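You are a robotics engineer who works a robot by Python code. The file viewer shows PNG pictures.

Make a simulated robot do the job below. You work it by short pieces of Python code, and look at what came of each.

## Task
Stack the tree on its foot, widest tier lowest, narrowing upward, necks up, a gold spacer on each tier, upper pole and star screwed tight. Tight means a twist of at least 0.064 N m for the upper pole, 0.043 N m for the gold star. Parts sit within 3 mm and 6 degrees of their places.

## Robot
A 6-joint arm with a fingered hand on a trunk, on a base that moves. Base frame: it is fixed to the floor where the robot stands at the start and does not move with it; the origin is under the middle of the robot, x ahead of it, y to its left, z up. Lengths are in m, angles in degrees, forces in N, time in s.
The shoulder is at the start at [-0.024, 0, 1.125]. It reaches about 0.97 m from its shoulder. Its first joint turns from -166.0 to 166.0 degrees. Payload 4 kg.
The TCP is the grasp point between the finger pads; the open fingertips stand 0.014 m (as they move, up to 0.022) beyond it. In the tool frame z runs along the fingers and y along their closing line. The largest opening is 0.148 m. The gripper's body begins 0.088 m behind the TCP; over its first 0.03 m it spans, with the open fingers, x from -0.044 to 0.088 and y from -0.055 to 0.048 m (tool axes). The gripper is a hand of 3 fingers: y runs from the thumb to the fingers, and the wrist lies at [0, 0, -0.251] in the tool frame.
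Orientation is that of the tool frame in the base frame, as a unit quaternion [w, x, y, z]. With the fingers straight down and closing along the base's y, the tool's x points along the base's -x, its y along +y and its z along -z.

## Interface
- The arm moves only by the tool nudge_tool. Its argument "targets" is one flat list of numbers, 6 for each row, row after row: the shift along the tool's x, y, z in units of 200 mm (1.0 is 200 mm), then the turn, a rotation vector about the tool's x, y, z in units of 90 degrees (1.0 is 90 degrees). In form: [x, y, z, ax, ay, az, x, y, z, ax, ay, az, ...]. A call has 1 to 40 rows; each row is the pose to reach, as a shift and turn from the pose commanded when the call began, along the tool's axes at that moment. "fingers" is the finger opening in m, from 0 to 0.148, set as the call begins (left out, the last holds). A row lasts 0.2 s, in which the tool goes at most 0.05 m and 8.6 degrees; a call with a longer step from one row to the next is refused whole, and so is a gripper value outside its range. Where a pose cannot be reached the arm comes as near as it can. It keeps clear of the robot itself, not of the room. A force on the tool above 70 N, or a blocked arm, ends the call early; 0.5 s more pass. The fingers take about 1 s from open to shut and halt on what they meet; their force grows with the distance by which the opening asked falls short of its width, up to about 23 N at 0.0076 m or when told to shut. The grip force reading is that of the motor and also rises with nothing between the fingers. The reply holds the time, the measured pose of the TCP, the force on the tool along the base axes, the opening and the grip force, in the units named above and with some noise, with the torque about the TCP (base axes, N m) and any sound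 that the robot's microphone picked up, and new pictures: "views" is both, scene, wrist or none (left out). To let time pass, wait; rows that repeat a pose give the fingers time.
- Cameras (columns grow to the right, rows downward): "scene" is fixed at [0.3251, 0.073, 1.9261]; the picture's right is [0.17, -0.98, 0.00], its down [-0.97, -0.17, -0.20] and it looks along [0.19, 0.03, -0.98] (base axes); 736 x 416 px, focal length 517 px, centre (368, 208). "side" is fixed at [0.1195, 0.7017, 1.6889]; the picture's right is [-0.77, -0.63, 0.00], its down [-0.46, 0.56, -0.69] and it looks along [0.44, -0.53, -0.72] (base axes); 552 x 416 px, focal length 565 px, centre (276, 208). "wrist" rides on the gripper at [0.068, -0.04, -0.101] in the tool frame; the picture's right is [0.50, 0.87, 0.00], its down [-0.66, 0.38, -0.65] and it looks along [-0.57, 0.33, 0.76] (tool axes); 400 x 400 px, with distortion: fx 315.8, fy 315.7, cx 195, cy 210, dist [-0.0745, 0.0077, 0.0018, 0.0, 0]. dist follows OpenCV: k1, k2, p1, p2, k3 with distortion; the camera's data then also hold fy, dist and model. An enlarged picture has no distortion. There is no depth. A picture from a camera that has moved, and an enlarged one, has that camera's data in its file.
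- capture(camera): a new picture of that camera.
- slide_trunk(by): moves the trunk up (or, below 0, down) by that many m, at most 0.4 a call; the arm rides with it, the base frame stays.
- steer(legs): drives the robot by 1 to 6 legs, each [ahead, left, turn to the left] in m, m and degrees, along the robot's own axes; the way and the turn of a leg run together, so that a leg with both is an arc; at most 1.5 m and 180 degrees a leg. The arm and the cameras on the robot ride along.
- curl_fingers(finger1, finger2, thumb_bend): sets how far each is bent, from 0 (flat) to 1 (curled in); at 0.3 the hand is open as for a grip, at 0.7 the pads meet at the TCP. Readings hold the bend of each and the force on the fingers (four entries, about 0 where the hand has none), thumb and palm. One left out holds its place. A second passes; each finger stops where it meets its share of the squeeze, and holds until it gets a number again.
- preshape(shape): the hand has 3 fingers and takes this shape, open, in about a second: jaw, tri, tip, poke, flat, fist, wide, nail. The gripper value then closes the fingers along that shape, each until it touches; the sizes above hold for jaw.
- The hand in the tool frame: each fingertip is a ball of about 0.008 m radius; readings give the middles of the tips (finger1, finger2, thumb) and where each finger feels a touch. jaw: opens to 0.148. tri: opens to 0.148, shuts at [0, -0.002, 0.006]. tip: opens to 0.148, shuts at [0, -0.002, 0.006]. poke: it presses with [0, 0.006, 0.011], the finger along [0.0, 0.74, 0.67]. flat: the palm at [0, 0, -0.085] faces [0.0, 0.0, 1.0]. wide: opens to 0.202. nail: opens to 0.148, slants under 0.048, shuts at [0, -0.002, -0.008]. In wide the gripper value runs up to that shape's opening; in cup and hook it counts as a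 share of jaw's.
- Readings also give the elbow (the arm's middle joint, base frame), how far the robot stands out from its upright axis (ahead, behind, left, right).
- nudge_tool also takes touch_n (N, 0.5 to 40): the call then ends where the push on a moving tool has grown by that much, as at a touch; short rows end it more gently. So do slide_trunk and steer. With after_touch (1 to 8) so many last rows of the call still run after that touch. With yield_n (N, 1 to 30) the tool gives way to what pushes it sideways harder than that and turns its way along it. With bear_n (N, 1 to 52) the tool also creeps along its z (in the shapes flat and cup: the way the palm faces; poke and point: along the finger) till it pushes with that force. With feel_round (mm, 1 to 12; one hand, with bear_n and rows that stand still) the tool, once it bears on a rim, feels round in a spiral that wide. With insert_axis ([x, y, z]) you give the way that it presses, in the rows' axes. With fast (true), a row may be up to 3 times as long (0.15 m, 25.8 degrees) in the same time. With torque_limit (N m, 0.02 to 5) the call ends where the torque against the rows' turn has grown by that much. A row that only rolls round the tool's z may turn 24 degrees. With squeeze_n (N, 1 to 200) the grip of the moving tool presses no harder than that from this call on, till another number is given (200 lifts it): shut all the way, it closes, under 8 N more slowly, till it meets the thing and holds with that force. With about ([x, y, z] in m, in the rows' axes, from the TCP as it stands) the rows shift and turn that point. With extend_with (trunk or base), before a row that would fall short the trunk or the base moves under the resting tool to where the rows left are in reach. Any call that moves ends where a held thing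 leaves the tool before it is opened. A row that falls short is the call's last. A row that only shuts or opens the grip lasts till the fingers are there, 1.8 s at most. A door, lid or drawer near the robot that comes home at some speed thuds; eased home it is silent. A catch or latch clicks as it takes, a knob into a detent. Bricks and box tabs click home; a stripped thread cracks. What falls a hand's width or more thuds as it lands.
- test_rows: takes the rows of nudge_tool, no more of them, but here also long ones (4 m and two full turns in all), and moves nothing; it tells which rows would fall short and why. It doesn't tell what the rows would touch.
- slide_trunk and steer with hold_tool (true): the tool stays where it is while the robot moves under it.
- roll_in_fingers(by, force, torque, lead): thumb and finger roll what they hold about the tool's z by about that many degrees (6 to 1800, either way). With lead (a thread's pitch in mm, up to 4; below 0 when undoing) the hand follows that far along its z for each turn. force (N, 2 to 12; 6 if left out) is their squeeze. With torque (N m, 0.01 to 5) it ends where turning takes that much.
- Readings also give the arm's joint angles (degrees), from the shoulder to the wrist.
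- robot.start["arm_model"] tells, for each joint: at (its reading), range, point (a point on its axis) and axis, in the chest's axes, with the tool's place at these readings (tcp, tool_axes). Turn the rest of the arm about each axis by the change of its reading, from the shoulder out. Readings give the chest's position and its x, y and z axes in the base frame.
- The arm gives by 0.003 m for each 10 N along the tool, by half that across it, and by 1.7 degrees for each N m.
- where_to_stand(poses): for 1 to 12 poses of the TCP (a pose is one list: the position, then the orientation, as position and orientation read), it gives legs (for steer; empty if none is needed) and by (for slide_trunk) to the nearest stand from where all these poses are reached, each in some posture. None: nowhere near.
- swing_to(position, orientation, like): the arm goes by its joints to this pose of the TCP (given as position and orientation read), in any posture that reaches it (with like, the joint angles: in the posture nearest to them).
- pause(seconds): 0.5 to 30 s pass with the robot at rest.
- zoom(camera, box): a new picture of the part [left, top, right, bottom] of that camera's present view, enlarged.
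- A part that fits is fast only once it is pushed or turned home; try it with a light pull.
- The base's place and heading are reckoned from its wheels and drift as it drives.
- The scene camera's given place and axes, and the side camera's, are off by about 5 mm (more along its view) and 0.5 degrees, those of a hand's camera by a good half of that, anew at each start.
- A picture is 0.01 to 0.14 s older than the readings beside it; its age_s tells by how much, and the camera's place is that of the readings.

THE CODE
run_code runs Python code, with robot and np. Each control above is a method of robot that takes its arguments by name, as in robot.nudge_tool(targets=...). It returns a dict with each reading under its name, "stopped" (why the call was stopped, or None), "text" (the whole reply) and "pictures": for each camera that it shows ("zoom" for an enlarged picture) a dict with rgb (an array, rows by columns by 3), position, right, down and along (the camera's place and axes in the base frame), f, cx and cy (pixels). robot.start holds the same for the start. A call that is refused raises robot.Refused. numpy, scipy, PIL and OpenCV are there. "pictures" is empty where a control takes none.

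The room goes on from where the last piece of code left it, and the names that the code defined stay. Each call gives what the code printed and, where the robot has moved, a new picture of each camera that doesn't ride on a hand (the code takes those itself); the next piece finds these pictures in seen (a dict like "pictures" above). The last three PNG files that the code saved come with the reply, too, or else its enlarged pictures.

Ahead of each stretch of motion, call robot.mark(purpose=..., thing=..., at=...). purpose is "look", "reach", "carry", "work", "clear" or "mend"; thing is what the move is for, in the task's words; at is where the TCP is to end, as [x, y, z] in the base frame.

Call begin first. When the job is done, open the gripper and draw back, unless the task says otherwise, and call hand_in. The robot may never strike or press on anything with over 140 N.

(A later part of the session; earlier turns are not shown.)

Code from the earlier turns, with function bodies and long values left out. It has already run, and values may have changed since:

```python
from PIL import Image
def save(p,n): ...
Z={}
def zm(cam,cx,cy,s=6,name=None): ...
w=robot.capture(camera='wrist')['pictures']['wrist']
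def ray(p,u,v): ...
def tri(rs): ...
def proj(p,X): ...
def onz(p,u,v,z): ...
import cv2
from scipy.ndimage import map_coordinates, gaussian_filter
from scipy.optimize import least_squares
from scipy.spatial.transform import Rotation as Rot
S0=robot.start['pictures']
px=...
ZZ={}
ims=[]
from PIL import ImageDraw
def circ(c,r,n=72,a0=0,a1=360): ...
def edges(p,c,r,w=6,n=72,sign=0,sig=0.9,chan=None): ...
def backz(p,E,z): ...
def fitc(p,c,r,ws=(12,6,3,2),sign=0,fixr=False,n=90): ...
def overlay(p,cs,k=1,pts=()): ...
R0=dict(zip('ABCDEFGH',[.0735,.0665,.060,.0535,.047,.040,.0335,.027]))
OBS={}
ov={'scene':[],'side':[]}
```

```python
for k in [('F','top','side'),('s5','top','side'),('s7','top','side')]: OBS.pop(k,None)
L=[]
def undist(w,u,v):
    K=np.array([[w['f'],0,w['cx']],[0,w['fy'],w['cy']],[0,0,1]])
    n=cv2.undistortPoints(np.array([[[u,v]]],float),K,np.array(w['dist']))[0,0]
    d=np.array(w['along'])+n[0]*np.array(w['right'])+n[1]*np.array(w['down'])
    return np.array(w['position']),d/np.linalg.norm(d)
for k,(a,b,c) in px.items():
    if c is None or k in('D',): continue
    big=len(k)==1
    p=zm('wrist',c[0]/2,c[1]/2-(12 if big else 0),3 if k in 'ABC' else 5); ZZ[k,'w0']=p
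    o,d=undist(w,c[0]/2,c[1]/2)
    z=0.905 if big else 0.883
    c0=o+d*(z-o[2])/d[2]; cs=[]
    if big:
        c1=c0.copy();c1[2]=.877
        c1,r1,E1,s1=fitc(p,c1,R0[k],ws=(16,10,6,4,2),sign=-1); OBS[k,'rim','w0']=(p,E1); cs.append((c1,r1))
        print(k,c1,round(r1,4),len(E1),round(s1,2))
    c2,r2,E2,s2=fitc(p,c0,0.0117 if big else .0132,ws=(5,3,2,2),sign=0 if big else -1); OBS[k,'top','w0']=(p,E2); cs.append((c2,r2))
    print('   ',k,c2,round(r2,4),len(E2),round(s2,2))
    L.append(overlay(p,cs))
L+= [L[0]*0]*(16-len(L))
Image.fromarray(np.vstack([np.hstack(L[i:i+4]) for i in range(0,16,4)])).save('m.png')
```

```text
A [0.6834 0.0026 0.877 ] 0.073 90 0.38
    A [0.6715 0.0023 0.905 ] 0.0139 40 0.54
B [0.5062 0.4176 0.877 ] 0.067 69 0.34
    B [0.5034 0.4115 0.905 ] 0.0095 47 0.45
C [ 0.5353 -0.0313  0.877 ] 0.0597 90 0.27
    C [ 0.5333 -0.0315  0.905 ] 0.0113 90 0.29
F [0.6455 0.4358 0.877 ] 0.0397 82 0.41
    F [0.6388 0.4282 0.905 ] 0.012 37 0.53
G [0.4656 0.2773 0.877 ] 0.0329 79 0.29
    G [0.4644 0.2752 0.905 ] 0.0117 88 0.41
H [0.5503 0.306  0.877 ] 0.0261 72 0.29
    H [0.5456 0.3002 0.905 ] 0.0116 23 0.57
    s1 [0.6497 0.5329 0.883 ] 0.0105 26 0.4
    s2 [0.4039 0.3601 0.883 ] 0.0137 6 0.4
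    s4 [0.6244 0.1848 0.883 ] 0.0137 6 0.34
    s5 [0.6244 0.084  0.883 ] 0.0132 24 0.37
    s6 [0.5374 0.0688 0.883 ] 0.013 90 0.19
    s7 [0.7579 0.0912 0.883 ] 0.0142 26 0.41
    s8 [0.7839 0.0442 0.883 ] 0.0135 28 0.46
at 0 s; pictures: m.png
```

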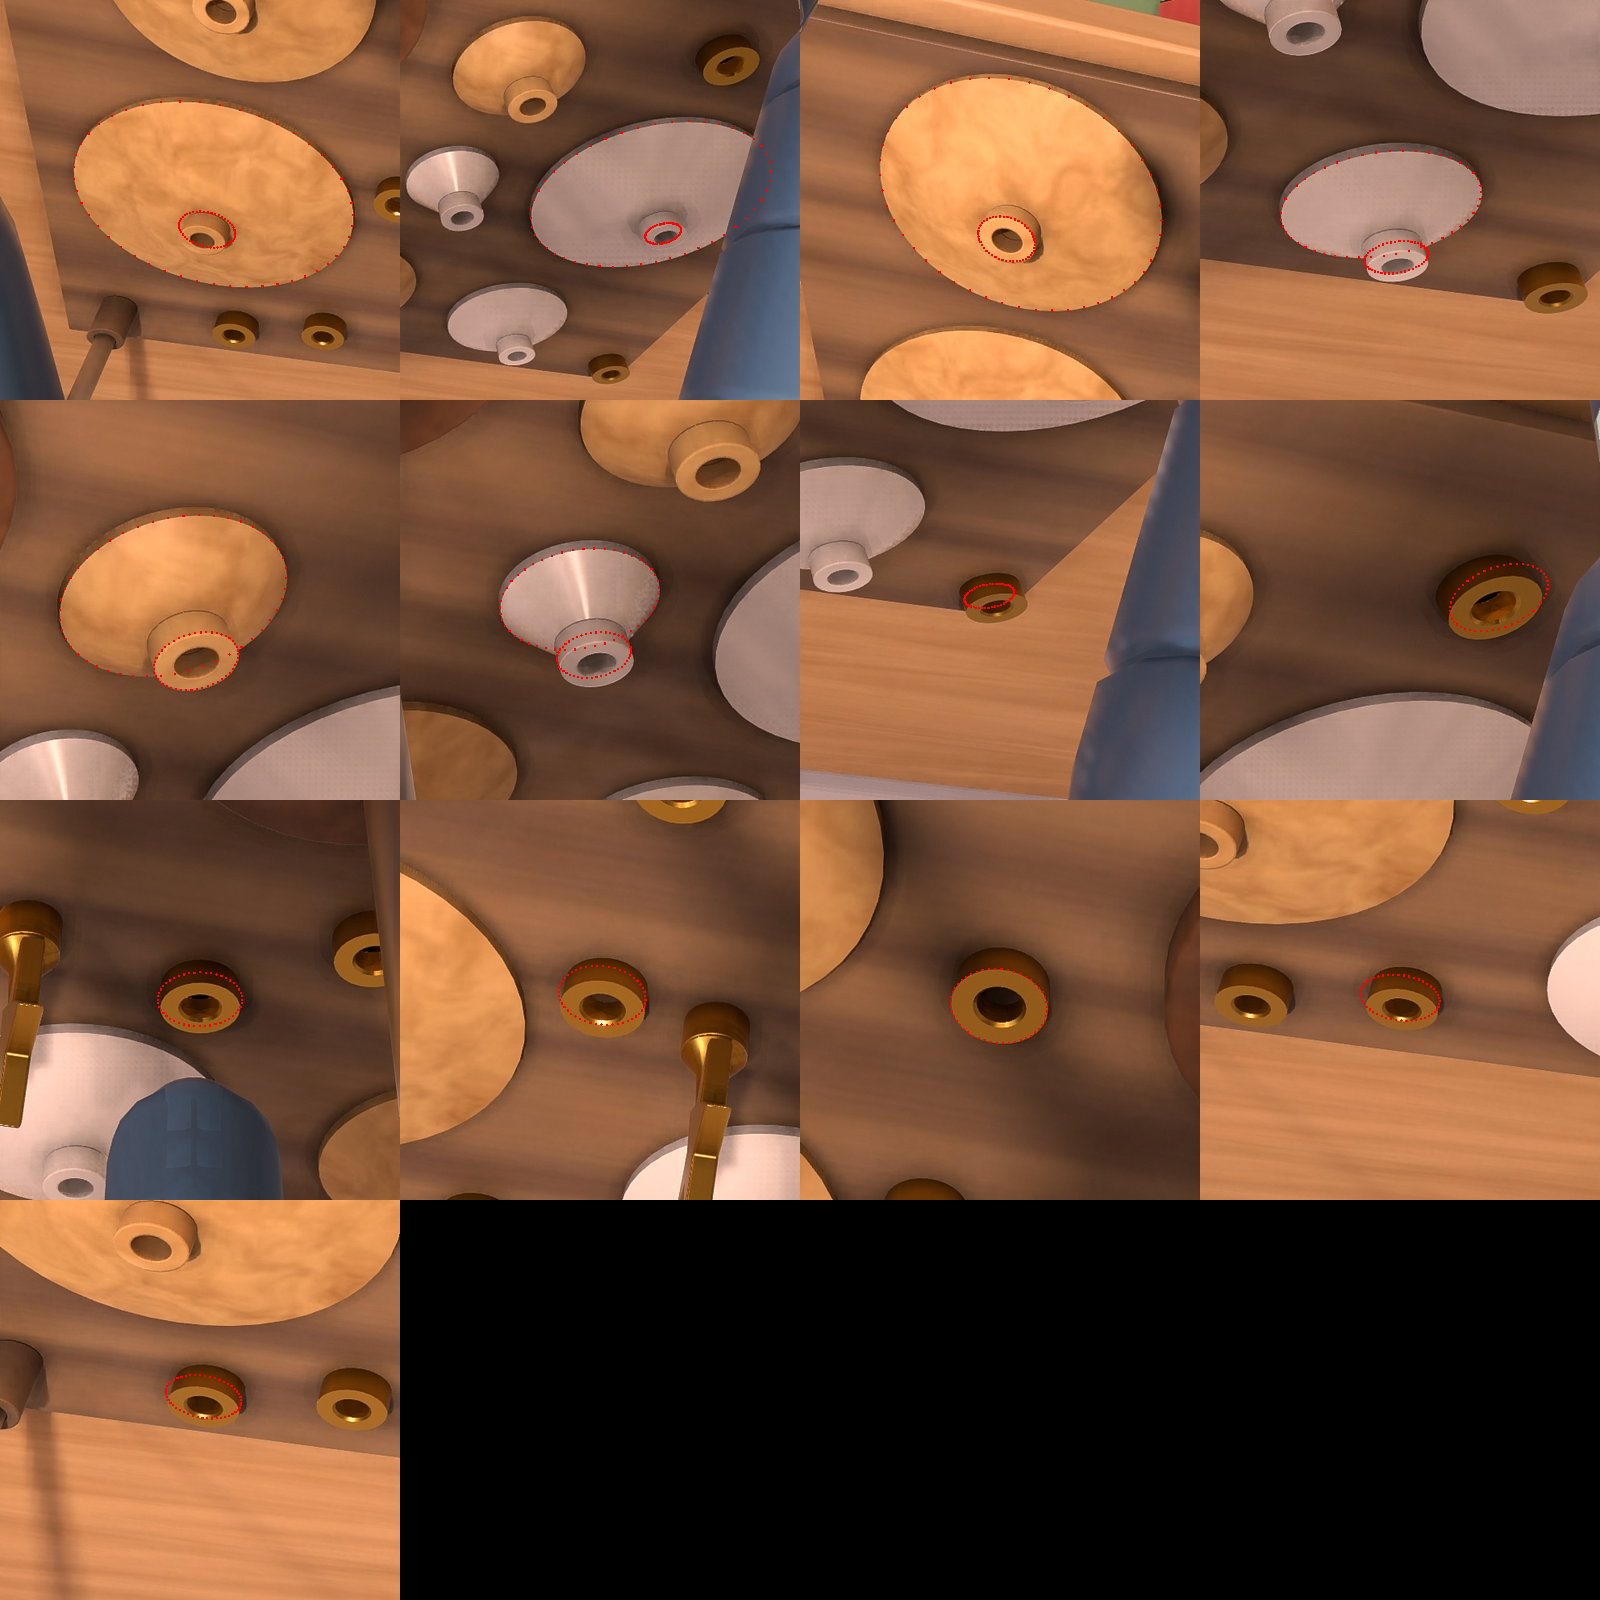

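```python
rs=[robot.capture(camera='wrist') for i in range(8)]
print(rs[0].keys())
for r in rs: print(r.get('t'),r.get('position'),r.get('orientation'),r['pictures']['wrist']['position'],r['pictures']['wrist']['along'],r.get('wrist_force'))
print(rs[0]['text'])
Q=[0,0,1,0]
poses=[[0.69,0.01,0.905]+Q,[0.66,0.56,0.885]+Q,[0.41,0.38,0.885]+Q,[0.82,-0.02,1.10]+Q,[0.80,0.055,0.885]+Q,[0.49,0.17,1.33]+Q,[0.54,-0.02,0.905]+Q,[0.49,0.17,0.98]+Q]
print(robot.where_to_stand(poses=poses)['text'])
for p in poses: print(p[:3],robot.where_to_stand(poses=[p])['text'])
```

```text
dict_keys(['stopped', 'text', 'taken', 'pictures'])
None None None [ 0.2777 -0.0207  1.2094] [ 0.5659  0.3259 -0.7573] None
None None None [ 0.2777 -0.0207  1.2094] [ 0.5659  0.3259 -0.7573] None
None None None [ 0.2777 -0.0207  1.2094] [ 0.5659  0.3259 -0.7573] None
None None None [ 0.2777 -0.0207  1.2094] [ 0.5659  0.3259 -0.7573] None
None None None [ 0.2777 -0.0207  1.2094] [ 0.5659  0.3259 -0.7573] None
None None None [ 0.2777 -0.0207  1.2094] [ 0.5659  0.3259 -0.7573] None
None None None [ 0.2777 -0.0207  1.2094] [ 0.5659  0.3259 -0.7573] None
None None None [ 0.2777 -0.0207  1.2094] [ 0.5659  0.3259 -0.7573] None
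taken
legs: None
by: None
[0.69, 0.01, 0.905] legs: [[0.15, 0.0, 0.0]]
by: 0.0
[0.66, 0.56, 0.885] legs: [[0.075, 0.3, 0.0]]
by: 0.0
[0.41, 0.38, 0.885] legs: []
by: 0.0
[0.82, -0.02, 1.1] legs: [[0.225, -0.225, 0.0], [0.0, 0.0, -15.0]]
by: 0.0
[0.8, 0.055, 0.885] legs: [[0.15, 0.0, 0.0]]
by: 0.0
[0.49, 0.17, 1.33] legs: [[0.15, 0.0, 0.0]]
by: 0.0
[0.54, -0.02, 0.905] legs: []
by: 0.0
[0.49, 0.17, 0.98] legs: []
by: 0.0
at 0 s; pictures: scene, side
```

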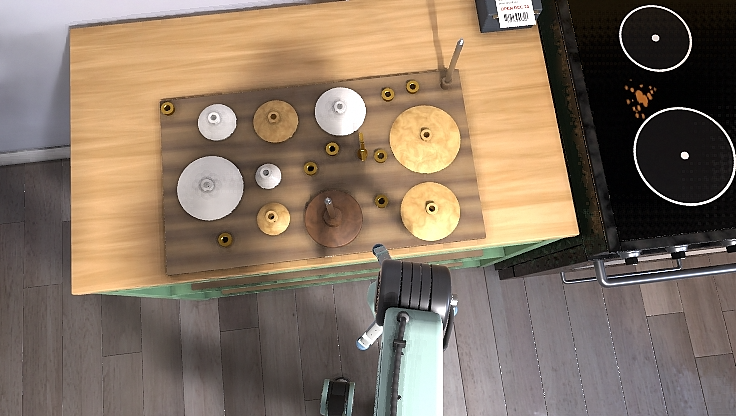

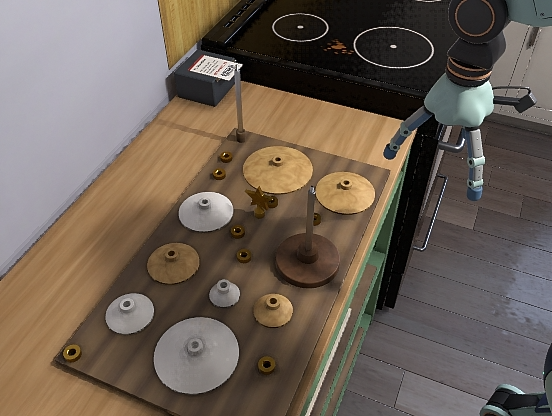

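```python
def q2R(q): return Rot.from_quat([q[1],q[2],q[3],q[0]])
def R2q(R):
    q=R.as_quat(); return [float(q[3]),float(q[0]),float(q[1]),float(q[2])]
RD=q2R([0,0,1,0])
def RY(yaw): return Rot.from_euler('z',yaw,degrees=True)*RD
CUR={'p':np.array([0.3452,0.0172,1.1084]),'R':RD}
def row(p,R,p0=None,R0_=None):
    p0=CUR['p'] if p0 is None else p0; R0_=CUR['R'] if R0_ is None else R0_
    return list(R0_.inv().apply(np.array(p)-p0)/0.2)+list((R0_.inv()*R).as_rotvec(degrees=True)/90)
for x in (0.66,0.69,0.71,0.74,0.78,0.85):
    print(x,robot.test_rows(targets=row([x,0.0,0.89],RD))['text'])
for q in [(72,293),(579,235),(70,28),(168,274),(486,237),(160,99)]:
    print(q,onz(S0['scene'],*q,0.862))
zm('scene',400,370,3,'rb'); zm('side',500,380,3,'rb2')
```

```text
0.66 every row is in reach
fingertips at the last pose, as now bent (base frame): [[0.589, 0.042, 0.884], [0.731, 0.042, 0.884], [0.66, -0.081, 0.884]]
0.69 every row is in reach
fingertips at the last pose, as now bent (base frame): [[0.619, 0.042, 0.884], [0.761, 0.042, 0.884], [0.69, -0.081, 0.884]]
0.71 would fall short: row 1 (row 1: the arm is stretched; short by 0.011 m and 0.0 degrees; no clear posture reaches the last pose from here; it does with the base 0.1 m ahead and 0.0 to the left; it does with the tool turned by [0.0, -15.0, 0.0] degrees about the base axes; with extend_with the robot looks for a place from which the rows are in reach)
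fingertips at the last pose, as now bent (base frame): [[0.639, 0.042, 0.884], [0.781, 0.042, 0.884], [0.71, -0.081, 0.884]]
0.74 would fall short: row 1 (row 1: the arm is stretched; short by 0.046 m and 0.0 degrees; no clear posture reaches the last pose from here; it does with the base 0.1 m ahead and 0.0 to the left; it does with the tool turned by [0.0, -30.0, 0.0] degrees about the base axes; with extend_with the robot looks for a place from which the rows are in reach)
fingertips at the last pose, as now bent (base frame): [[0.669, 0.042, 0.884], [0.811, 0.042, 0.884], [0.74, -0.081, 0.884]]
0.78 would fall short: row 1 (row 1: the arm is stretched; short by 0.091 m and 0.0 degrees; no clear posture reaches the last pose from here; it does with the base 0.2 m ahead and 0.0 to the left; with extend_with the robot looks for a place from which the rows are in reach)
fingertips at the last pose, as now bent (base frame): [[0.709, 0.042, 0.884], [0.851, 0.042, 0.884], [0.78, -0.081, 0.884]]
0.85 would fall short: row 1 (row 1: the arm is stretched; short by 0.168 m and 0.0 degrees; no clear posture reaches the last pose from here; it does with the base 0.3 m ahead and 0.0 to the left; with extend_with the robot looks for a place from which the rows are in reach)
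fingertips at the last pose, as now bent (base frame): [[0.779, 0.042, 0.884], [0.921, 0.042, 0.884], [0.85, -0.081, 0.884]]
(72, 293) [0.2588 0.6725 0.862 ]
(579, 235) [ 0.5562 -0.3317  0.862 ]
(70, 28) [0.8288 0.8453 0.862 ]
(168, 274) [0.33   0.4898 0.862 ]
(486, 237) [ 0.5186 -0.1418  0.862 ]
(160, 99) [0.698 0.602 0.862]
at 0 s; pictures: scene, side, rb.png, rb2.png
```

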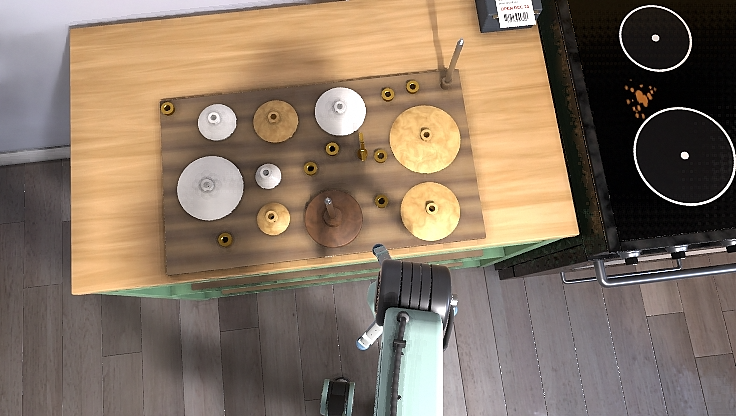

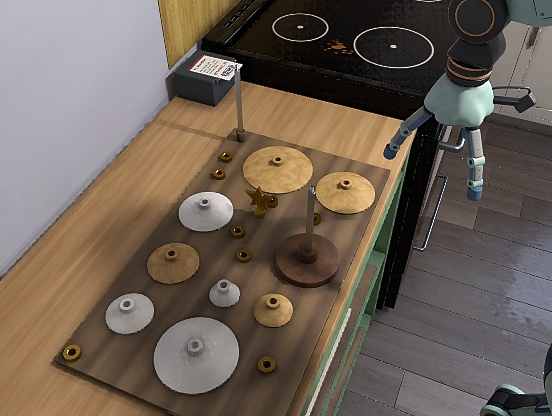

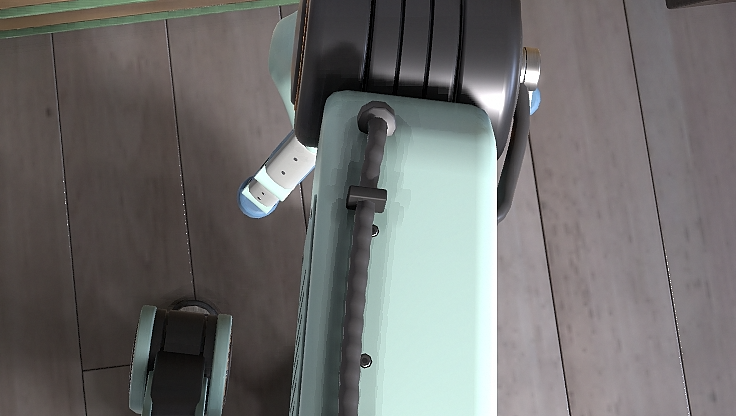

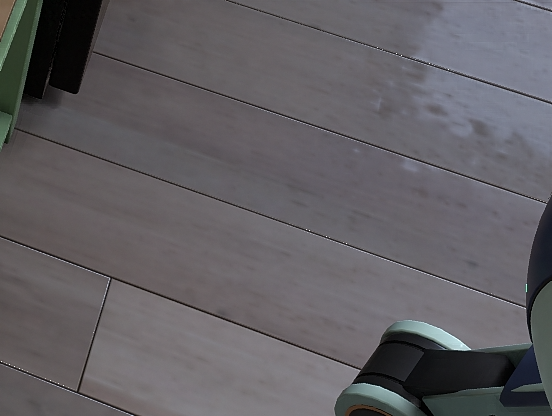

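```python
print('leg',tri([ray(Z['rb'],182,360),ray(Z['rb2'],395,370)]))
print('floor under',onz(Z['rb'],195,300,0.0),onz(Z['rb'],195,300,0.1))
print('cabinet foot line',onz(S0['scene'],300,291,0),onz(S0['scene'],500,268,0),onz(S0['scene'],300,291,0.1))
# ---------- bundle adjustment
for k in list(OBS):
    if k[2]=='w0' and k[1]=='top' and k[0] not in('C','G','s6'): OBS.pop(k)
TIERS='ABCDEFGH'; SP=['s%d'%i for i in range(1,9)]; NAMES=list(TIERS)+SP
VIEW={'w0':dict(p=np.array([0.3452,0.0172,1.1084]),R=RD,stand=0)}
M={'xy':{k:onz(S0['scene'],*px[k][0],0.9 if len(k)==1 else .88)[:2]-[0.01,0.006] for k in NAMES},
   'zr':0.877,'zt':0.905,'zs':0.883,'r':dict(R0),'rn':0.0117,'rs':0.0132,'scene':np.zeros(6),'side':np.zeros(6),'wrist':np.zeros(6)}
def camfix(p,cam,M):
    # returns the picture's camera with the corrections; corrections are in the camera's own axes
    A=np.stack([p['right'],p['down'],p['along']],1); U,_,Vt=np.linalg.svd(A); A=U@Vt
    c=M[cam if cam in('scene','side') else 'wrist']
    A2=A@Rot.from_rotvec(c[3:]).as_matrix()
    q=dict(p); q['position']=np.array(p['position'])+A@c[:3]; q['right'],q['down'],q['along']=A2.T
    return q
def getc(M,k,part):
    if part=='rim': return np.r_[M['xy'][k],M['zr']],M['r'][k]
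    return (np.r_[M['xy'][k],M['zt']],M['rn']) if len(k)==1 else (np.r_[M['xy'][k],M['zs']],M['rs'])
def cres(p,E,c,r):
    X=backz(p,E,c[2]); d=X[:,:2]-c[:2]; d/=np.linalg.norm(d,axis=1)[:,None]
    Y=np.c_[c[:2]+r*d,np.full(len(d),c[2])]; T=Y+1e-4*np.c_[-d[:,1],d[:,0],0*d[:,0]]
    a=proj(p,Y); t=proj(p,T)-a; t/=np.linalg.norm(t,axis=1)[:,None]
    return (E-a)[:,0]*t[:,1]-(E-a)[:,1]*t[:,0]
def pack(M): return np.r_[np.concatenate([M['xy'][k] for k in NAMES]),M['zr'],M['zt'],M['zs'],[M['r'][k] for k in TIERS],M['rn'],M['rs'],M['scene'],M['side'],M['wrist']]
def unpack(v):
    return {'xy':{k:v[2*i:2*i+2] for i,k in enumerate(NAMES)},'zr':v[32],'zt':v[33],'zs':v[34],'r':dict(zip(TIERS,v[35:43])),'rn':v[43],'rs':v[44],'scene':v[45:51],'side':v[51:57],'wrist':v[57:63]}
def resid(v):
    m=unpack(v); out=[]
    for (k,part,cam),(p,E) in OBS.items():
        out.append(cres(camfix(p,cam,m),E[::3],*getc(m,k,part))/1.0)
    d=np.radians
    out+=[m['scene']/[.005,.005,.01,d(.5),d(.5),d(.5)],m['side']/[.005,.005,.01,d(.5),d(.5),d(.5)],m['wrist']/[.003,.003,.003,d(.4),d(.4),d(.4)]]
    return np.concatenate(out)
o=least_squares(resid,pack(M),x_scale=1e-3); M=unpack(o.x)
def show(M):
    for k,v in M.items():
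        if isinstance(v,dict): print(k,{a:np.round(b,4).tolist() for a,b in v.items()})
        elif np.size(v)==6: print(k,v[:3],np.degrees(v[3:]))
        else: print(k,np.round(v,4))
show(M); print(np.std(o.fun))
for (k,part,cam),(p,E) in OBS.items():
    r=cres(camfix(p,cam,M),E,*getc(M,k,part)); print(k,part,cam,round(r.mean(),2),round(r.std(),2),end=' | ')
```

```text
leg (array([0.1116, 0.1032, 0.711 ]), [np.float64(0.018699257026637797), np.float64(0.018699257026637814)])
floor under [0.0854 0.124  0.    ] [0.0979 0.1213 0.1   ]
cabinet foot line [0.3575 0.3331 0.    ] [ 0.569 -0.382  0.   ] [0.3559 0.3196 0.1   ]
xy {'A': [0.7021, 0.001], 'B': [0.5176, 0.4298], 'C': [0.5476, -0.0336], 'D': [0.7326, 0.1917], 'E': [0.6856, 0.3248], 'F': [0.662, 0.4488], 'G': [0.4755, 0.2858], 'H': [0.5633, 0.3153], 's1': [0.6724, 0.5594], 's2': [0.4154, 0.3735], 's3': [0.5939, 0.2299], 's4': [0.6442, 0.1925], 's5': [0.6464, 0.0884], 's6': [0.55, 0.0705], 's7': [0.7868, 0.0961], 's8': [0.8137, 0.0457]}
zr 0.8654
zt 0.8921
zs 0.8714
r {'A': 0.0761, 'B': 0.069, 'C': 0.0621, 'D': 0.055, 'E': 0.048, 'F': 0.041, 'G': 0.034, 'H': 0.027}
rn 0.0119
rs 0.0135
scene [0.0029 0.0029 0.0005] [-0.1951  0.5378  0.0826]
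side [ 0.0002  0.0004 -0.0045] [ 0.3609 -0.4192 -0.2173]
wrist [0.0003 0.0011 0.0009] [-0.0584 -0.4065 -0.0534]
0.3351650584151597
A rim scene 0.03 0.24 | A top scene -0.03 0.18 | A rim side -0.02 0.22 | A top side 0.28 0.45 | B rim scene -0.03 0.25 | B top scene -0.32 0.31 | B rim side 0.08 0.24 | B top side 0.16 0.46 | C rim scene -0.06 0.24 | C top scene -0.06 0.23 | C rim side 0.05 0.31 | C top side 0.02 0.46 | D rim scene 0.02 0.24 | D top scene 0.02 0.36 | D rim side -0.02 0.26 | D top side 0.41 0.97 | E rim scene -0.0 0.32 | E top scene -0.03 0.31 | E rim side 0.0 0.29 | E top side 0.46 0.61 | F rim scene 0.02 0.21 | F top scene -0.05 0.29 | F rim side 0.0 0.19 | G rim scene -0.02 0.18 | G top scene -0.0 0.23 | G rim side 0.05 0.32 | G top side 0.53 0.54 | H rim scene 0.01 0.16 | H top scene 0.39 0.34 | H rim side 0.03 0.19 | H top side -0.65 0.31 | s1 top scene 0.0 0.23 | s1 top side 0.04 0.24 | s2 top scene -0.0 0.18 | s2 top side 0.05 0.21 | s3 top scene 0.02 0.16 | s3 top side 0.01 0.18 | s4 top scene -0.07 0.18 | s4 top side 0.03 0.15 | s5 top scene -0.03 0.16 | s6 top scene -0.07 0.19 | s7 top scene -0.01 0.18 | s8 top scene -0.01 0.19 | s8 top side 0.08 0.2 | A rim w0 0.01 0.21 | B rim w0 -0.03 0.18 | C rim w0 0.01 0.22 | C top w0 -0.04 0.32 | F rim w0 -0.02 0.15 | G rim w0 -0.02 0.14 | G top w0 -0.62 0.28 | H rim w0 0.01 0.19 | s6 top w0 -0.04 0.15 |
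at 0 s; pictures: none, as the robot has not moved
```

```python
def F(n,cam): return camfix(Z[n],cam,M)
for nm,a,b in [('stud top',('foot_sc',336,114.5),('foot_side',291,38.5)),('shoulder',('foot_sc',338,124.5),('foot_side',289.5,57.5)),('hub top',('foot_sc',367,214),('foot_side',277,256)),
  ('up stud top',('pole_sc',558.5,35.5),('pole_side',262.5,38.5)),('up shoulder',('pole_sc',552.5,57.5),('pole_side',263.5,62.5)),('cup top',('pole_sc',471.5,281.5),('pole_side',280.5,336.5)),
  ('star tip',('star_sc',441,135),('star_side',284,66)),('board corner',('pole_sc',538.5,215.5),('pole_side',251.5,319.5))]:
    x,e=tri([ray(F(a[0],'scene'),*a[1:]),ray(F(b[0],'side'),*b[1:])]); print(nm,x,np.round(e,4))
AM=robot.start['arm_model']
JI=[0,1,3,4,5,6]
def fk(q):  # chest frame, q: 7 readings
    Rr=np.eye(3); t=np.zeros(3)
    for i in JI:
        a=np.array(AM['axis'][i]); a=a/np.linalg.norm(a); pt=np.array(AM['point'][i])
        Ri=Rot.from_rotvec(a*np.radians(q[i]-AM['at'][i])).as_matrix()
        t=t+Rr@(pt-Ri@pt); Rr=Rr@Ri
    return Rr@np.array(AM['tcp'])+t, Rr@np.array(AM['tool_axes']).T
CH0=(np.array([-0.0548,0.0004,1.1302]),np.array([[0.9912,0,-0.1322],[0,1,0],[0.1322,0,0.9912]]).T)
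print(CH0[0]+CH0[1]@fk(AM['at'])[0], CH0[1]@fk(AM['at'])[1])
def chest(x,y,h,dz=0):
    Rz=Rot.from_euler('z',h,degrees=True).as_matrix(); return Rz@CH0[0]+[x,y,dz],Rz@CH0[1]
def ik(p,R,ch,q0=None):
    q=np.array(AM['at'] if q0 is None else q0,float)
    lo=np.array([AM['range'][i][0] for i in JI]); hi=np.array([AM['range'][i][1] for i in JI]); lo[2]=13; lo[5]=-400;hi[5]=400
    def f(v):
        qq=q.copy(); qq[JI]=v; a,b=fk(qq)
        return np.r_[(ch[0]+ch[1]@a-p)*1000,(Rot.from_matrix(ch[1]@b)*R.inv()).as_rotvec()*300]
    o=least_squares(f,np.clip(q[JI],lo+.1,hi-.1),bounds=(lo,hi)); q[JI]=o.x
    return q,np.linalg.norm(o.fun)
nn=np.array([0.9588,0.284]); tt=np.array([-0.284,0.9588])
for t in (-0.25,-0.1,0.05,0.2,0.35):
    for n in (0.80,0.84,0.88,0.92):
        xy=n*nn+t*tt; r=robot.where_to_stand(poses=[[xy[0],xy[1],0.89,0,0,1,0]])
        L=r['legs']
        print(t,n,L,r['by'], None if not L else round(np.array(L[0][:2])@nn,3))
```

```text
stud top [0.4963 0.1618 1.0575] [0.0005 0.0005]
shoulder [0.4961 0.1621 1.0454] [0.0003 0.0003]
hub top [0.4963 0.1621 0.9007] [0.0001 0.0001]
up stud top [ 0.8331 -0.0246  1.0585] [0.0005 0.0005]
up shoulder [ 0.8335 -0.0251  1.0453] [0.0002 0.0002]
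cup top [ 0.8339 -0.0255  0.8852] [0.0005 0.0005]
star tip [0.6439 0.1276 0.9422] [0.0009 0.0009]
board corner [ 0.8766 -0.0485  0.8608] [0.0002 0.0002]
[0.3445 0.0183 1.1088] [[-1.      0.      0.0001]
 [ 0.      1.      0.    ]
 [-0.0001  0.     -1.    ]]
-0.25 0.8 [[0.225, -0.225, 0.0]] 0.0 0.152
-0.25 0.84 [[0.225, -0.225, 0.0], [0.0, 0.0, -90.0]] 0.0 0.152
-0.25 0.88 None None None
-0.25 0.92 None None None
-0.1 0.8 [[0.15, 0.0, 0.0]] 0.0 0.144
-0.1 0.84 None None None
-0.1 0.88 None None None
-0.1 0.92 None None None
0.05 0.8 [[0.15, 0.0, 0.0]] 0.0 0.144
0.05 0.84 None None None
0.05 0.88 None None None
0.05 0.92 None None None
0.2 0.8 [[0.075, 0.3, 0.0]] 0.0 0.157
0.2 0.84 [[0.075, 0.3, 0.0], [0.0, 0.0, -90.0]] 0.0 0.157
0.2 0.88 [[0.45, 1.05, 0.0], [0.0, 0.0, 60.0]] 0.0 0.73
0.2 0.92 [[0.45, 1.05, 0.0], [0.0, 0.0, 90.0]] 0.0 0.73
0.35 0.8 [[0.3, 0.975, 0.0]] 0.0 0.565
0.35 0.84 [[0.3, 0.975, 0.0]] 0.0 0.565
0.35 0.88 [[0.45, 1.05, 0.0]] 0.0 0.73
0.35 0.92 [[0.45, 1.05, 0.0]] 0.0 0.73
at 0 s; pictures: scene, side
```

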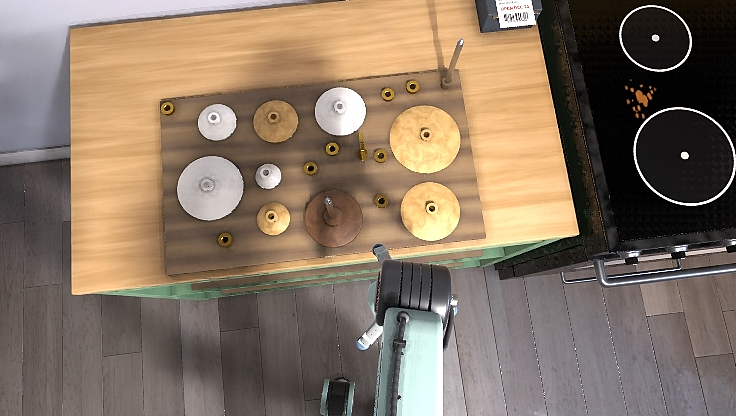

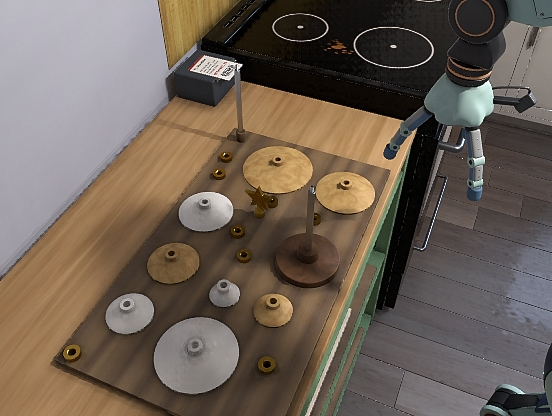

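```python
a=zm('scene',345,385,6,'rb'); b=zm('side',510,380,5,'rb2')
print(robot.start['text'][:3000])
```

```text
t: 0.0
position: [0.3452, 0.0172, 1.1084]
orientation: [0.0, 0.0, 1.0, 0.0]
wrist_force: [-0.3, 0.5, -0.4]
ft_torque: [0.01, -0.02, -0.01]
grip_width: 0.1479
grip_force: 0.0
shape: jaw
bend: [0.3, 0.3, 0.3]
finger forces: [0.0, 0.0, 0.0, 0.0, 0.0, 0.0]
fingertips: [[0.0718, 0.0413, 0.0058], [-0.0711, 0.0416, 0.006], [0.0012, -0.0816, 0.0069]]
joint angles: [-3.1, -5.5, 0.0, 117.9, -0.5, 60.1, -86.7]
elbow: [0.027, -0.003, 1.4986]
trunk travel left (down, up): [-0.275, 0.042]
robot x, y, heading: [-0.0012, 0.001, 0.1]
stands out: [0.428, 0.278, 0.348, 0.26]
chest position: [-0.0548, 0.0004, 1.1302]
chest axes: [[0.9912, 0.0, -0.1322], [0.0, 1.0, 0.0], [0.1322, 0.0, 0.9912]]
at 0 s; pictures: rb.png, rb2.png
```

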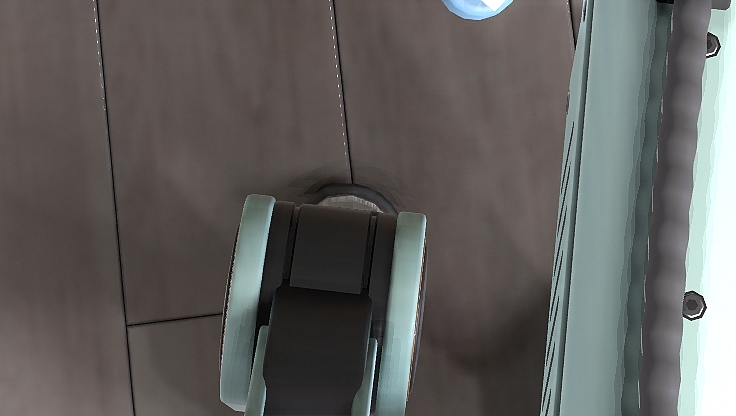

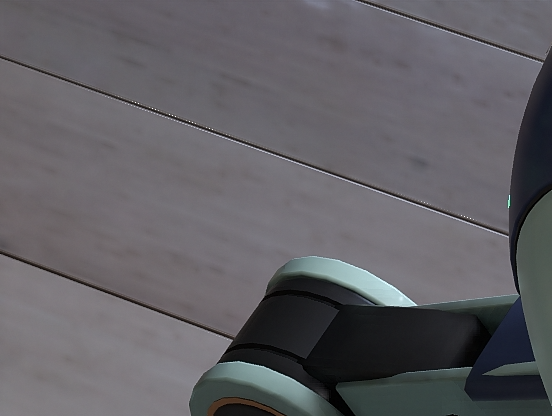

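```python
from scipy.spatial.transform import Slerp
LOG=[]
def rd(r,pr=True):
    global LAST
    LAST=r; LOG.append({k:v for k,v in r.items() if k not in('pictures',)})
    if pr:
        R=q2R(r['orientation']); e=(R*RD.inv()).as_euler('zyx',degrees=True)
        print('t',r['t'],'p',np.array(r['position']),'yaw/tilt',np.round(e,2),'cmd',CUR['p'],'F',r['wrist_force'],'T',r['ft_torque'],'w',r['grip_width'],'gf',r['grip_force'],'STOP' if r['stopped'] else '',r['stopped'] or '')
    return r
def yaw_of(R): return (R*RD.inv()).as_euler('zyx',degrees=True)[0]
def plan(wps,yaw1,step=0.04,dyaw=18,ease=True,blend=0.0,yspan=(0,1),p0=None,yaw0=None):
    # wps: way points after the present pose; corners rounded by blend; returns positions and yaws per row
    P=[CUR['p'] if p0 is None else np.array(p0)]+[np.array(w,float) for w in wps]
    y0=CUR['yaw'] if yaw0 is None else yaw0
    D=[P[0]]
    for i in range(1,len(P)-1):
        b=blend[i-1] if np.ndim(blend) else blend
        a,c=P[i-1]-P[i],P[i+1]-P[i]; la,lc=np.linalg.norm(a),np.linalg.norm(c)
        A=P[i]+a/la*min(b,la*(0.9 if i==1 else 0.5)); C=P[i]+c/lc*min(b,lc*(0.9 if i==len(P)-2 else 0.5))
        for u in np.linspace(0,1,12): D.append((1-u)**2*A+2*u*(1-u)*P[i]+u*u*C)
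    D.append(P[-1]); D=np.array(D)
    s=np.r_[0,np.cumsum(np.linalg.norm(np.diff(D,axis=0),axis=1)+1e-9)]
    for n in range(1,41):
        u=np.arange(1,n+1)/n
        if ease and n>2: u=0.45*u+0.55*(3*u*u-2*u**3)
        pos=np.stack([np.interp(u*s[-1],s,D[:,k]) for k in range(3)],1)
        yw=y0+(yaw1-y0)*np.clip((u-yspan[0])/(yspan[1]-yspan[0]),0,1)
        ds=np.linalg.norm(np.diff(np.vstack([P[0],pos]),axis=0),axis=1); dy=abs(np.diff(np.r_[y0,yw]))
        if ds.max()<=step and dy.max()<=min(dyaw,8.3): break
    return pos,yw
def rows_of(pos,yw):
    T=[]
    for p,y in zip(pos,yw):
        r=row(p,RY(y)); T+=r
    return [float(x) for x in T]
def run(pos,yw,hold=0,pr=True,**kw):
    pos=list(pos)+[pos[-1]]*hold; yw=list(yw)+[yw[-1]]*hold
    r=robot.nudge_tool(targets=rows_of(pos,yw),**kw)
    if r['stopped'] or 'bear_n' in kw or 'yield_n' in kw: sync(r)
    else: CUR.update(p=np.array(pos[-1]),R=RY(yw[-1]),yaw=yw[-1])
    return rd(r,pr)
def cmdpose():
    # the commanded pose, from test_rows' fingertips (no motion)
    return robot.test_rows(targets=[0]*6)['text']
def sync(r):
    R=q2R(r['orientation']); y=yaw_of(R); y+=360*round((CUR.get('yaw',y)-y)/360)
    CUR.update(p=np.array(r['position']),R=R,yaw=y)
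def go(wps,yaw=None,step=0.045,blend=0.05,yspan=(0,1),ease=True,**kw):
    pos,yw=plan(wps,CUR['yaw'] if yaw is None else yaw,step=step,blend=blend,yspan=yspan,ease=ease)
    return run(pos,yw,**kw)
CUR['yaw']=0.0
print(cmdpose())
xy=0.21*nn+0.03*tt; th=np.radians(16.4)
A_=np.array([[np.sin(th),-(1-np.cos(th))],[1-np.cos(th),np.sin(th)]])/th
leg=np.linalg.solve(A_,xy); print(xy,leg)
ch=chest(xy[0],xy[1],16.5)
for nm,p,y in [('A',[.702,.001,.9],30),('pole',[.8335,-.025,1.085],30),('s1',[.672,.559,.88],30),('tree lo',[.496,.162,.975],30),('tree hi',[.496,.162,1.34],30),('star',[.644,.128,.93],16),('s6',[.55,.07,.88],30),('G',[.4755,.286,.9],30)]:
    q,e=ik(np.array(p),RY(y),ch); print(nm,np.round(q,1),round(e,2))
```

```text
every row is in reach
fingertips at the last pose, as now bent (base frame): [[0.274, 0.059, 1.102], [0.416, 0.059, 1.102], [0.345, -0.064, 1.102]]
[0.1928 0.0884] [0.2042 0.0602]
A [  25.4   35.     0.    95.7    4.8   42.6 -132.3] 0.0
pole [  26.9   47.5    0.    38.3    3.4   87.4 -130.3] 0.0
s1 [-27.2  61.1   0.   45.4  -3.8  66.8 -75. ] 0.0
tree lo [   2.9    3.2    0.   134.2    0.7   35.  -106.9] 0.0
tree hi [   3.4  -13.3    0.    87.3    0.4   98.4 -106.8] 0.0
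star [  11.2   24.3    0.   109.     2.3   39.2 -102.4] 0.0
s6 [  18.4   21.7    0.   128.6    6.2   22.6 -127.6] 0.0
G [-17.5  17.6   0.  130.9  -5.5  24.4 -81.2] 0.0
at 0 s; pictures: scene, side
```

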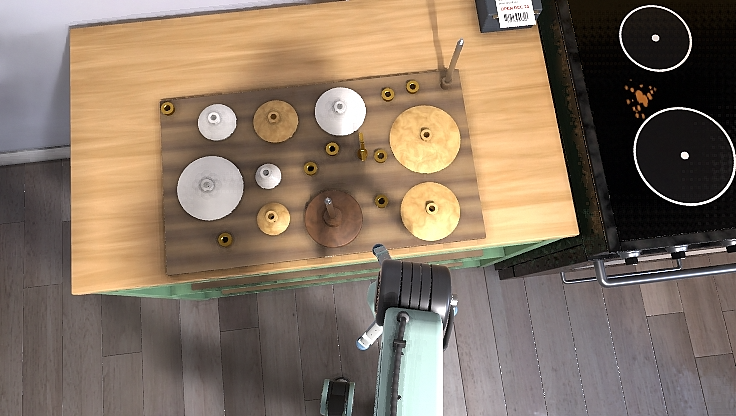

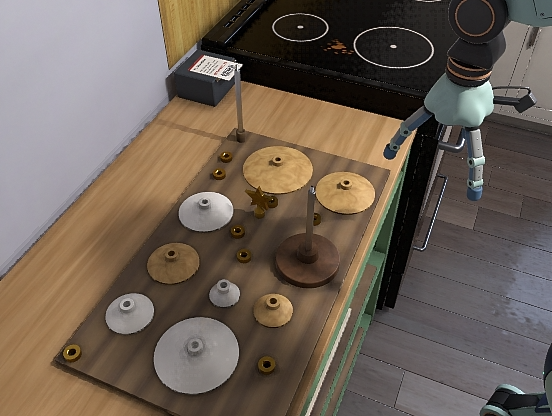

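```python
robot.mark(purpose='reach',thing='widest tier',at=[0.702,0.001,0.898])
r=rd(robot.preshape(shape='tip'))
r=go([[0.40,-0.21,1.10]],yaw=13.5,fingers=0.040)
print(r['fingertips'],r['stands out'],r['chest position'])
r=robot.steer(legs=[[0.2042,0.0602,16.4]]); sync(r); rd(r); print(r['text'])
```

```text
t 0.9 p [0.3452 0.0172 1.1084] yaw/tilt [ 0.  0. -0.] cmd [0.3452 0.0172 1.1084] F [0.5, -0.7, -0.3] T [-0.01, 0.0, -0.01] w 0.1479 gf 0.0  
t 2.8 p [ 0.3995 -0.2101  1.1022] yaw/tilt [13.44  0.11 -0.01] cmd [ 0.4  -0.21  1.1 ] F [-1.1, 0.0, 0.6] T [0.0, 0.02, -0.03] w 0.0447 gf 0.1  
[[0.0249, 0.0143, 0.0062], [-0.025, 0.0143, 0.006], [-0.0001, -0.0307, 0.006]] [0.456, 0.278, 0.348, 0.288] [-0.0547, 0.0003, 1.1302]
t 8.7 p [ 0.5922 -0.0439  1.1015] yaw/tilt [26.82 -0.05 -0.22] cmd [ 0.5922 -0.0439  1.1015] F [-0.3, 0.0, -0.6] T [-0.03, 0.04, 0.0] w 0.0401 gf 0.1 STOP stopped in leg 1: the robot was blocked (the scanner: something stands in the base's way); the commanded pose is now the measured one
t: 8.7
position: [0.5922, -0.0439, 1.1015]
orientation: [0.0, -0.232, 0.973, -0.002]
wrist_force: [-0.3, 0.0, -0.6]
ft_torque: [-0.03, 0.04, 0.0]
grip_width: 0.0401
grip_force: 0.1
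shape: tip
bend: [0.59, 0.59, 0.59]
finger forces: [0.0, 0.0, 0.0, 0.0, 0.0, 0.1]
fingertips: [[0.0246, 0.0141, 0.0058], [-0.0244, 0.0147, 0.0055], [0.0002, -0.028, 0.0058]]
joint angles: [28.2, 10.3, 0.0, 99.4, 3.8, 63.6, -133.0]
elbow: [0.2783, 0.0443, 1.4699]
trunk travel left (down, up): [-0.275, 0.042]
robot x, y, heading: [0.1537, 0.0678, 13.4]
stands out: [0.455, 0.278, 0.348, 0.287]
chest position: [0.1031, 0.0535, 1.1275]
chest axes: [[0.9638, 0.2316, -0.1322], [-0.2337, 0.9723, 0.0], [0.1286, 0.0309, 0.9912]]
stops so far: 1
stopped in leg 1: the robot was blocked (the scanner: something stands in the base's way); the commanded pose is now the measured one
at 9 s; pictures: scene, side
```

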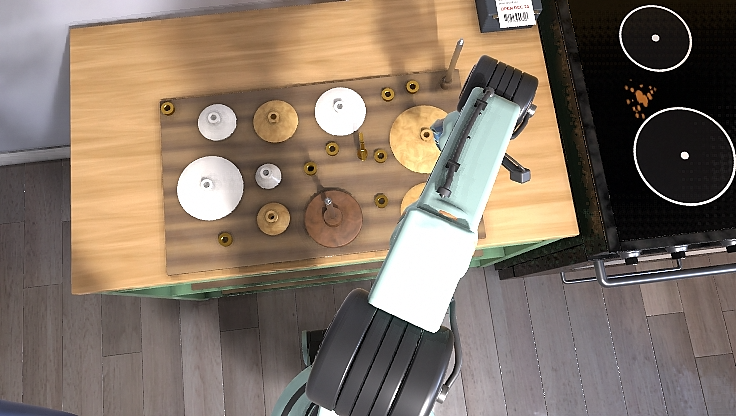

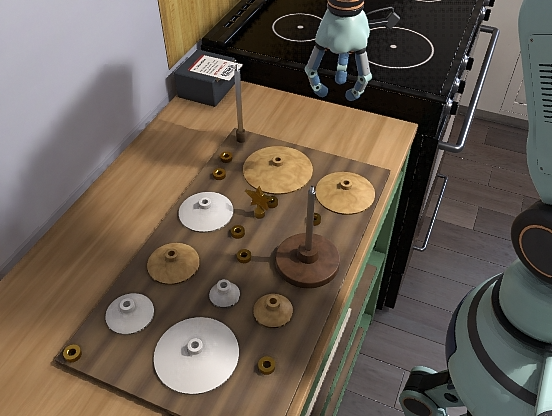

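```python
w=robot.capture(camera='wrist')['pictures']['wrist']
Rt=q2R(LAST['orientation']); print(Rt.inv().apply(w['position']-np.array(LAST['position'])),Rt.inv().apply(w['along']),Rt.inv().apply(w['right']))
p=robot.zoom(camera='wrist',box=[0,0,400,400])['pictures']['zoom']; print({k:v for k,v in p.items() if k!='rgb'})
q=camfix(p,'w',M)
cs=[getc(M,k,'top') for k in NAMES]+[getc(M,k,'rim') for k in TIERS]
cs=[c for c in cs if (c[0]-q['position'])@q['along']>0.05]
Image.fromarray(overlay(q,cs,2)).save('w.png')
zm('side',345,52,4,'hand_side'); zm('scene',470,140,3,'hand_sc')
```

```text
[ 0.068  -0.0383 -0.1018] [-0.5667  0.3276  0.756 ] [ 0.4996  0.8662 -0.0009]
{'position': array([ 0.5487, -0.1084,  1.2035]), 'right': array([-0.8367,  0.5476, -0.002 ]), 'down': array([0.4139, 0.6348, 0.6524]), 'along': array([ 0.3586,  0.5451, -0.7578]), 'f': 294.4, 'cx': 194.6, 'cy': 211.7, 'age_s': 0.031}
at 9 s; pictures: w.png, hand_side.png, hand_sc.png
```

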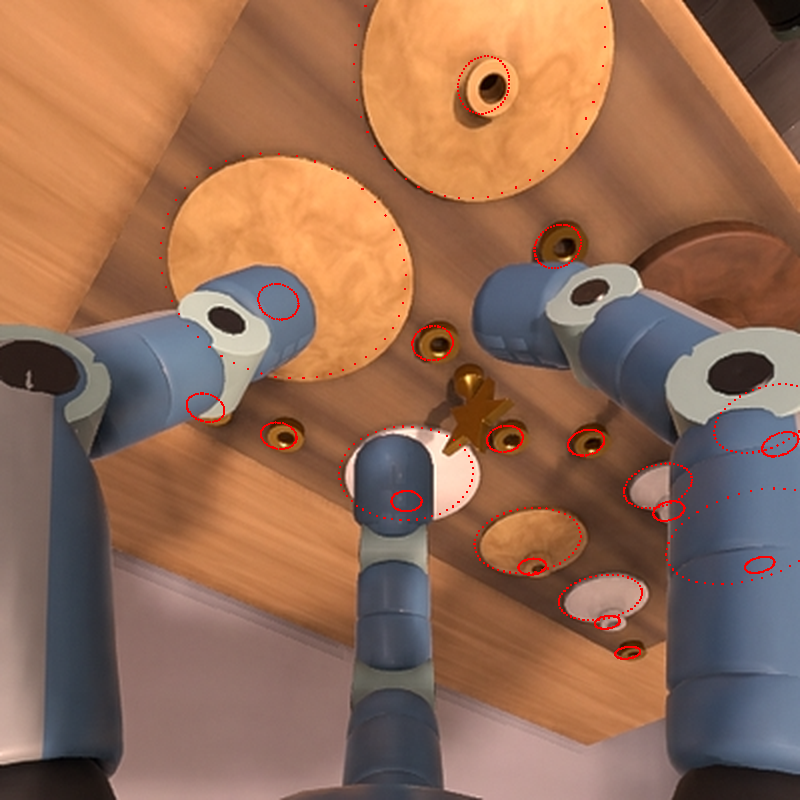

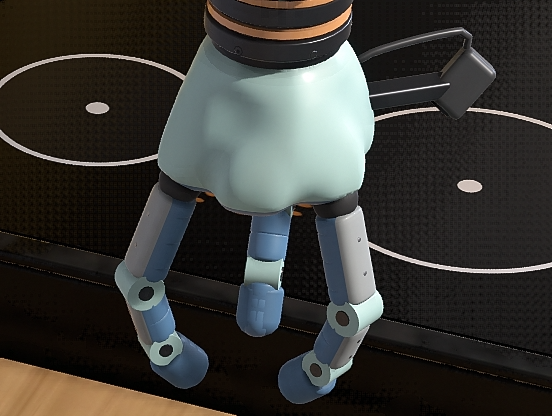

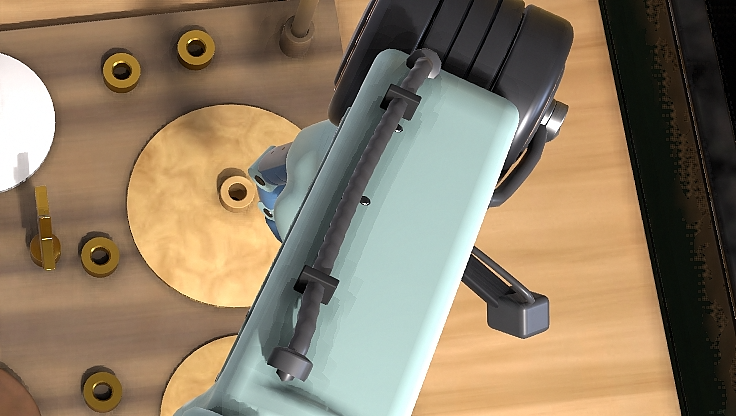

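```python
robot.mark(purpose='reach',thing='widest tier',at=[0.702,0.001,0.898])
r=robot.steer(legs=[[-0.009,0.089,0]]); sync(r); rd(r)
print(r['robot x, y, heading'],r['chest position'],r['chest axes'])
b=np.array(r['robot x, y, heading'][:2]); print(b@nn,b@tt)
for p in ([.672,.559,.878],[.672,.559,.93],[.787,.096,.878]):
    print(robot.test_rows(targets=row(p,RY(30)))['text'])
```

```text
t 10.5 p [0.5619 0.0409 1.1007] yaw/tilt [26.82 -0.05 -0.22] cmd [0.5619 0.0409 1.1007] F [-0.8, -0.3, -0.5] T [0.02, 0.02, -0.04] w 0.0401 gf 0.1  
[0.1261, 0.1517, 13.5] [0.0724, 0.1396, 1.13] [[0.9638, 0.2317, -0.1321], [-0.2337, 0.9723, -0.0004], [0.1283, 0.0312, 0.9912]]
0.16398748 0.10963756000000001
every row is in reach
fingertips at the last pose, as now bent (base frame): [[0.645, 0.559, 0.873], [0.686, 0.583, 0.873], [0.687, 0.535, 0.873]]
every row is in reach
fingertips at the last pose, as now bent (base frame): [[0.645, 0.559, 0.925], [0.686, 0.583, 0.925], [0.687, 0.535, 0.925]]
every row is in reach
fingertips at the last pose, as now bent (base frame): [[0.76, 0.096, 0.873], [0.801, 0.12, 0.873], [0.802, 0.072, 0.873]]
at 11 s; pictures: scene, side
```

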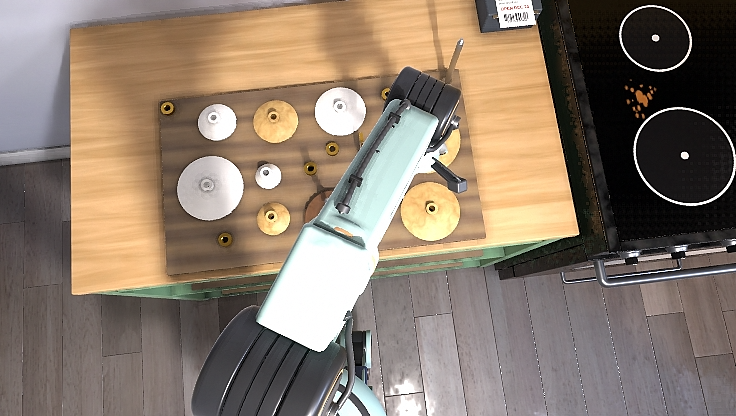

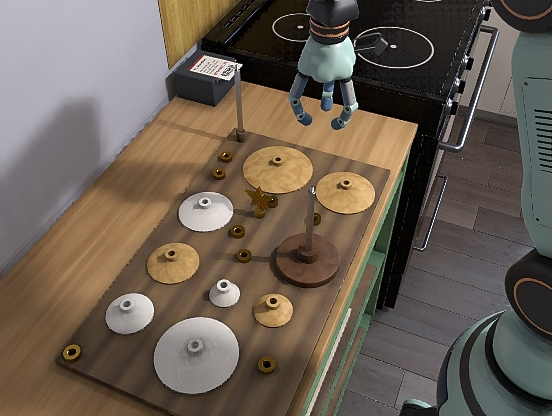

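```python
from scipy.ndimage import binary_dilation, binary_opening
ONB=set(NAMES)           # parts still on the board
STAND={1:np.zeros(3)}; ST=1   # dx, dy, dtheta about C0: odometry frame -> layout frame
C0=np.array([0.5,0.16,0])
def o2w(X,s):
    return Rot.from_rotvec([0,0,s[2]]).apply(np.array(X)-C0)+C0+[s[0],s[1],0]
def w2o(X,s=None):
    s=STAND[ST] if s is None else s
    return Rot.from_rotvec([0,0,-s[2]]).apply(np.array(X)-C0-[s[0],s[1],0])+C0
def camW(p,m,s,e=None):
    q=camfix(p,'w',m); Rz=Rot.from_rotvec([0,0,s[2]])
    q['position']=o2w(q['position'],s)
    if e is not None: q['position']=q['position']+e[:3]; Rz=Rot.from_rotvec(e[3:])*Rz
    for k in('right','down','along'): q[k]=Rz.apply(q[k])
    return q
def handmask(p,it):
    im=p['rgb'].astype(int); m=(im[:,:,2]>im[:,:,0]+8)
    return binary_dilation(binary_opening(m,iterations=2),iterations=it)
def wzoom_at(w,qW,c,r,minh=34):
    # enlarge round the circle c,r (layout frame)
    X=circ(c,r,16)-qW['position']; A=np.stack([qW['right'],qW['down'],qW['along']],1); Xc=X@A
    if Xc[:,2].min()<0.03: return None
    n=Xc[:,:2]/Xc[:,2:]
    if np.linalg.norm(n.mean(0))>1.0: return None
    K=np.array([[w['f'],0,w['cx']],[0,w['fy'],w['cy']],[0,0,1]])
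    U=cv2.projectPoints(Xc,np.zeros(3),np.zeros(3),K,np.array(w['dist']))[0][:,0]
    ins=((U>2)&(U<398)).all(1)
    if ins.mean()<0.4: return None
    U=np.clip(U,0,400); ctr=(U.min(0)+U.max(0))/2; h=min(200,max(minh,(U.max(0)-U.min(0)).max()/2*1.15+10))
    l,t=np.clip(ctr-h,0,400-2*h)
    return robot.zoom(camera='wrist',box=[float(l),float(t),float(l+2*h),float(t+2*h)])['pictures']['zoom']
VIEWS={}
def wview(name,items=None,e0=None,coarse=(3.0,1.5),fn='w.png'):
    w=robot.capture(camera='wrist')['pictures']['wrist']; s=STAND[ST]
    e=np.zeros(6) if e0 is None else np.array(e0,float)
    if items is None: items=[(k,'rim') for k in TIERS if k in ONB]+[(k,'top') for k in NAMES if k in ONB]
    qW=camW(w,M,s,e); zs={}
    for k,part in items:
        p=wzoom_at(w,qW,*getc(M,k,part))
        if p is not None:
            p['fl']=gaussian_filter(p['rgb'].astype(float),(.9,.9,0)); p['mask']=handmask(p,int(2+p['f']/250)); zs[k,part]=p
    for it,wd in enumerate(list(coarse)+[0.8,0.6,0.6]):
        ob={}
        for (k,part),p in zs.items():
            if it<1 and part=='top' and len(k)==1: continue
            E,st=edges(camW(p,M,s,e),*getc(M,k,part),w=max(2,wd*p['f']/316),n=48,sign=0 if (part=='top' and len(k)==1) else -1)
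            if len(E): E=E[~p['mask'][E[:,1].astype(int),E[:,0].astype(int)]]
            if len(E)>=8: ob[k,part]=E
        def f(v):
            o=[cres(camW(zs[k],M,s,v),E,*getc(M,*k))/max(1,zs[k]['f']/1000) for k,E in ob.items()]
            return np.concatenate(o+[v/[.003,.003,.002,.006,.006,.01]])
        e=least_squares(f,e,x_scale=1e-3,loss='cauchy',f_scale=0.5 if it>=len(coarse) else 2).x
    good={}
    for k,E in ob.items():
        r=cres(camW(zs[k],M,s,e),E,*getc(M,*k)); ok=abs(r)<0.9
        if ok.sum()>=16 and ok.mean()>0.6:
            p={a:b for a,b in zs[k].items() if a not in('fl','mask','rgb')}; good[k]=(p,E[ok])
    VIEWS[name]=dict(st=ST,ob=good,e=e,w=w)
    print(name,'e mm',e[:3]*1000,'deg',np.degrees(e[3:]),[k[0]+k[1][0]+str(len(v[1])) for k,v in good.items()])
    p=robot.zoom(camera='wrist',box=[0,0,400,400])['pictures']['zoom']; q=camW(p,M,s,e)
    cs=[getc(M,*k) for k in zs]
    if fn: Image.fromarray(overlay(q,cs,2)).save(fn)
    return e
e=wview('v1',coarse=(6,3,1.5))
```

```text
v1 e mm [ 2.6643 -1.6296 -1.2843] deg [-0.0733  0.0934 -0.2736] ['Ar38', 'Br20', 'Dr37', 'Er32', 'Fr44', 'Hr41', 'At44', 'Dt45', 'Et43', 'Ht32', 's1t35', 's3t35', 's4t46', 's5t47', 's6t22']
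at 11 s; pictures: w.png
```

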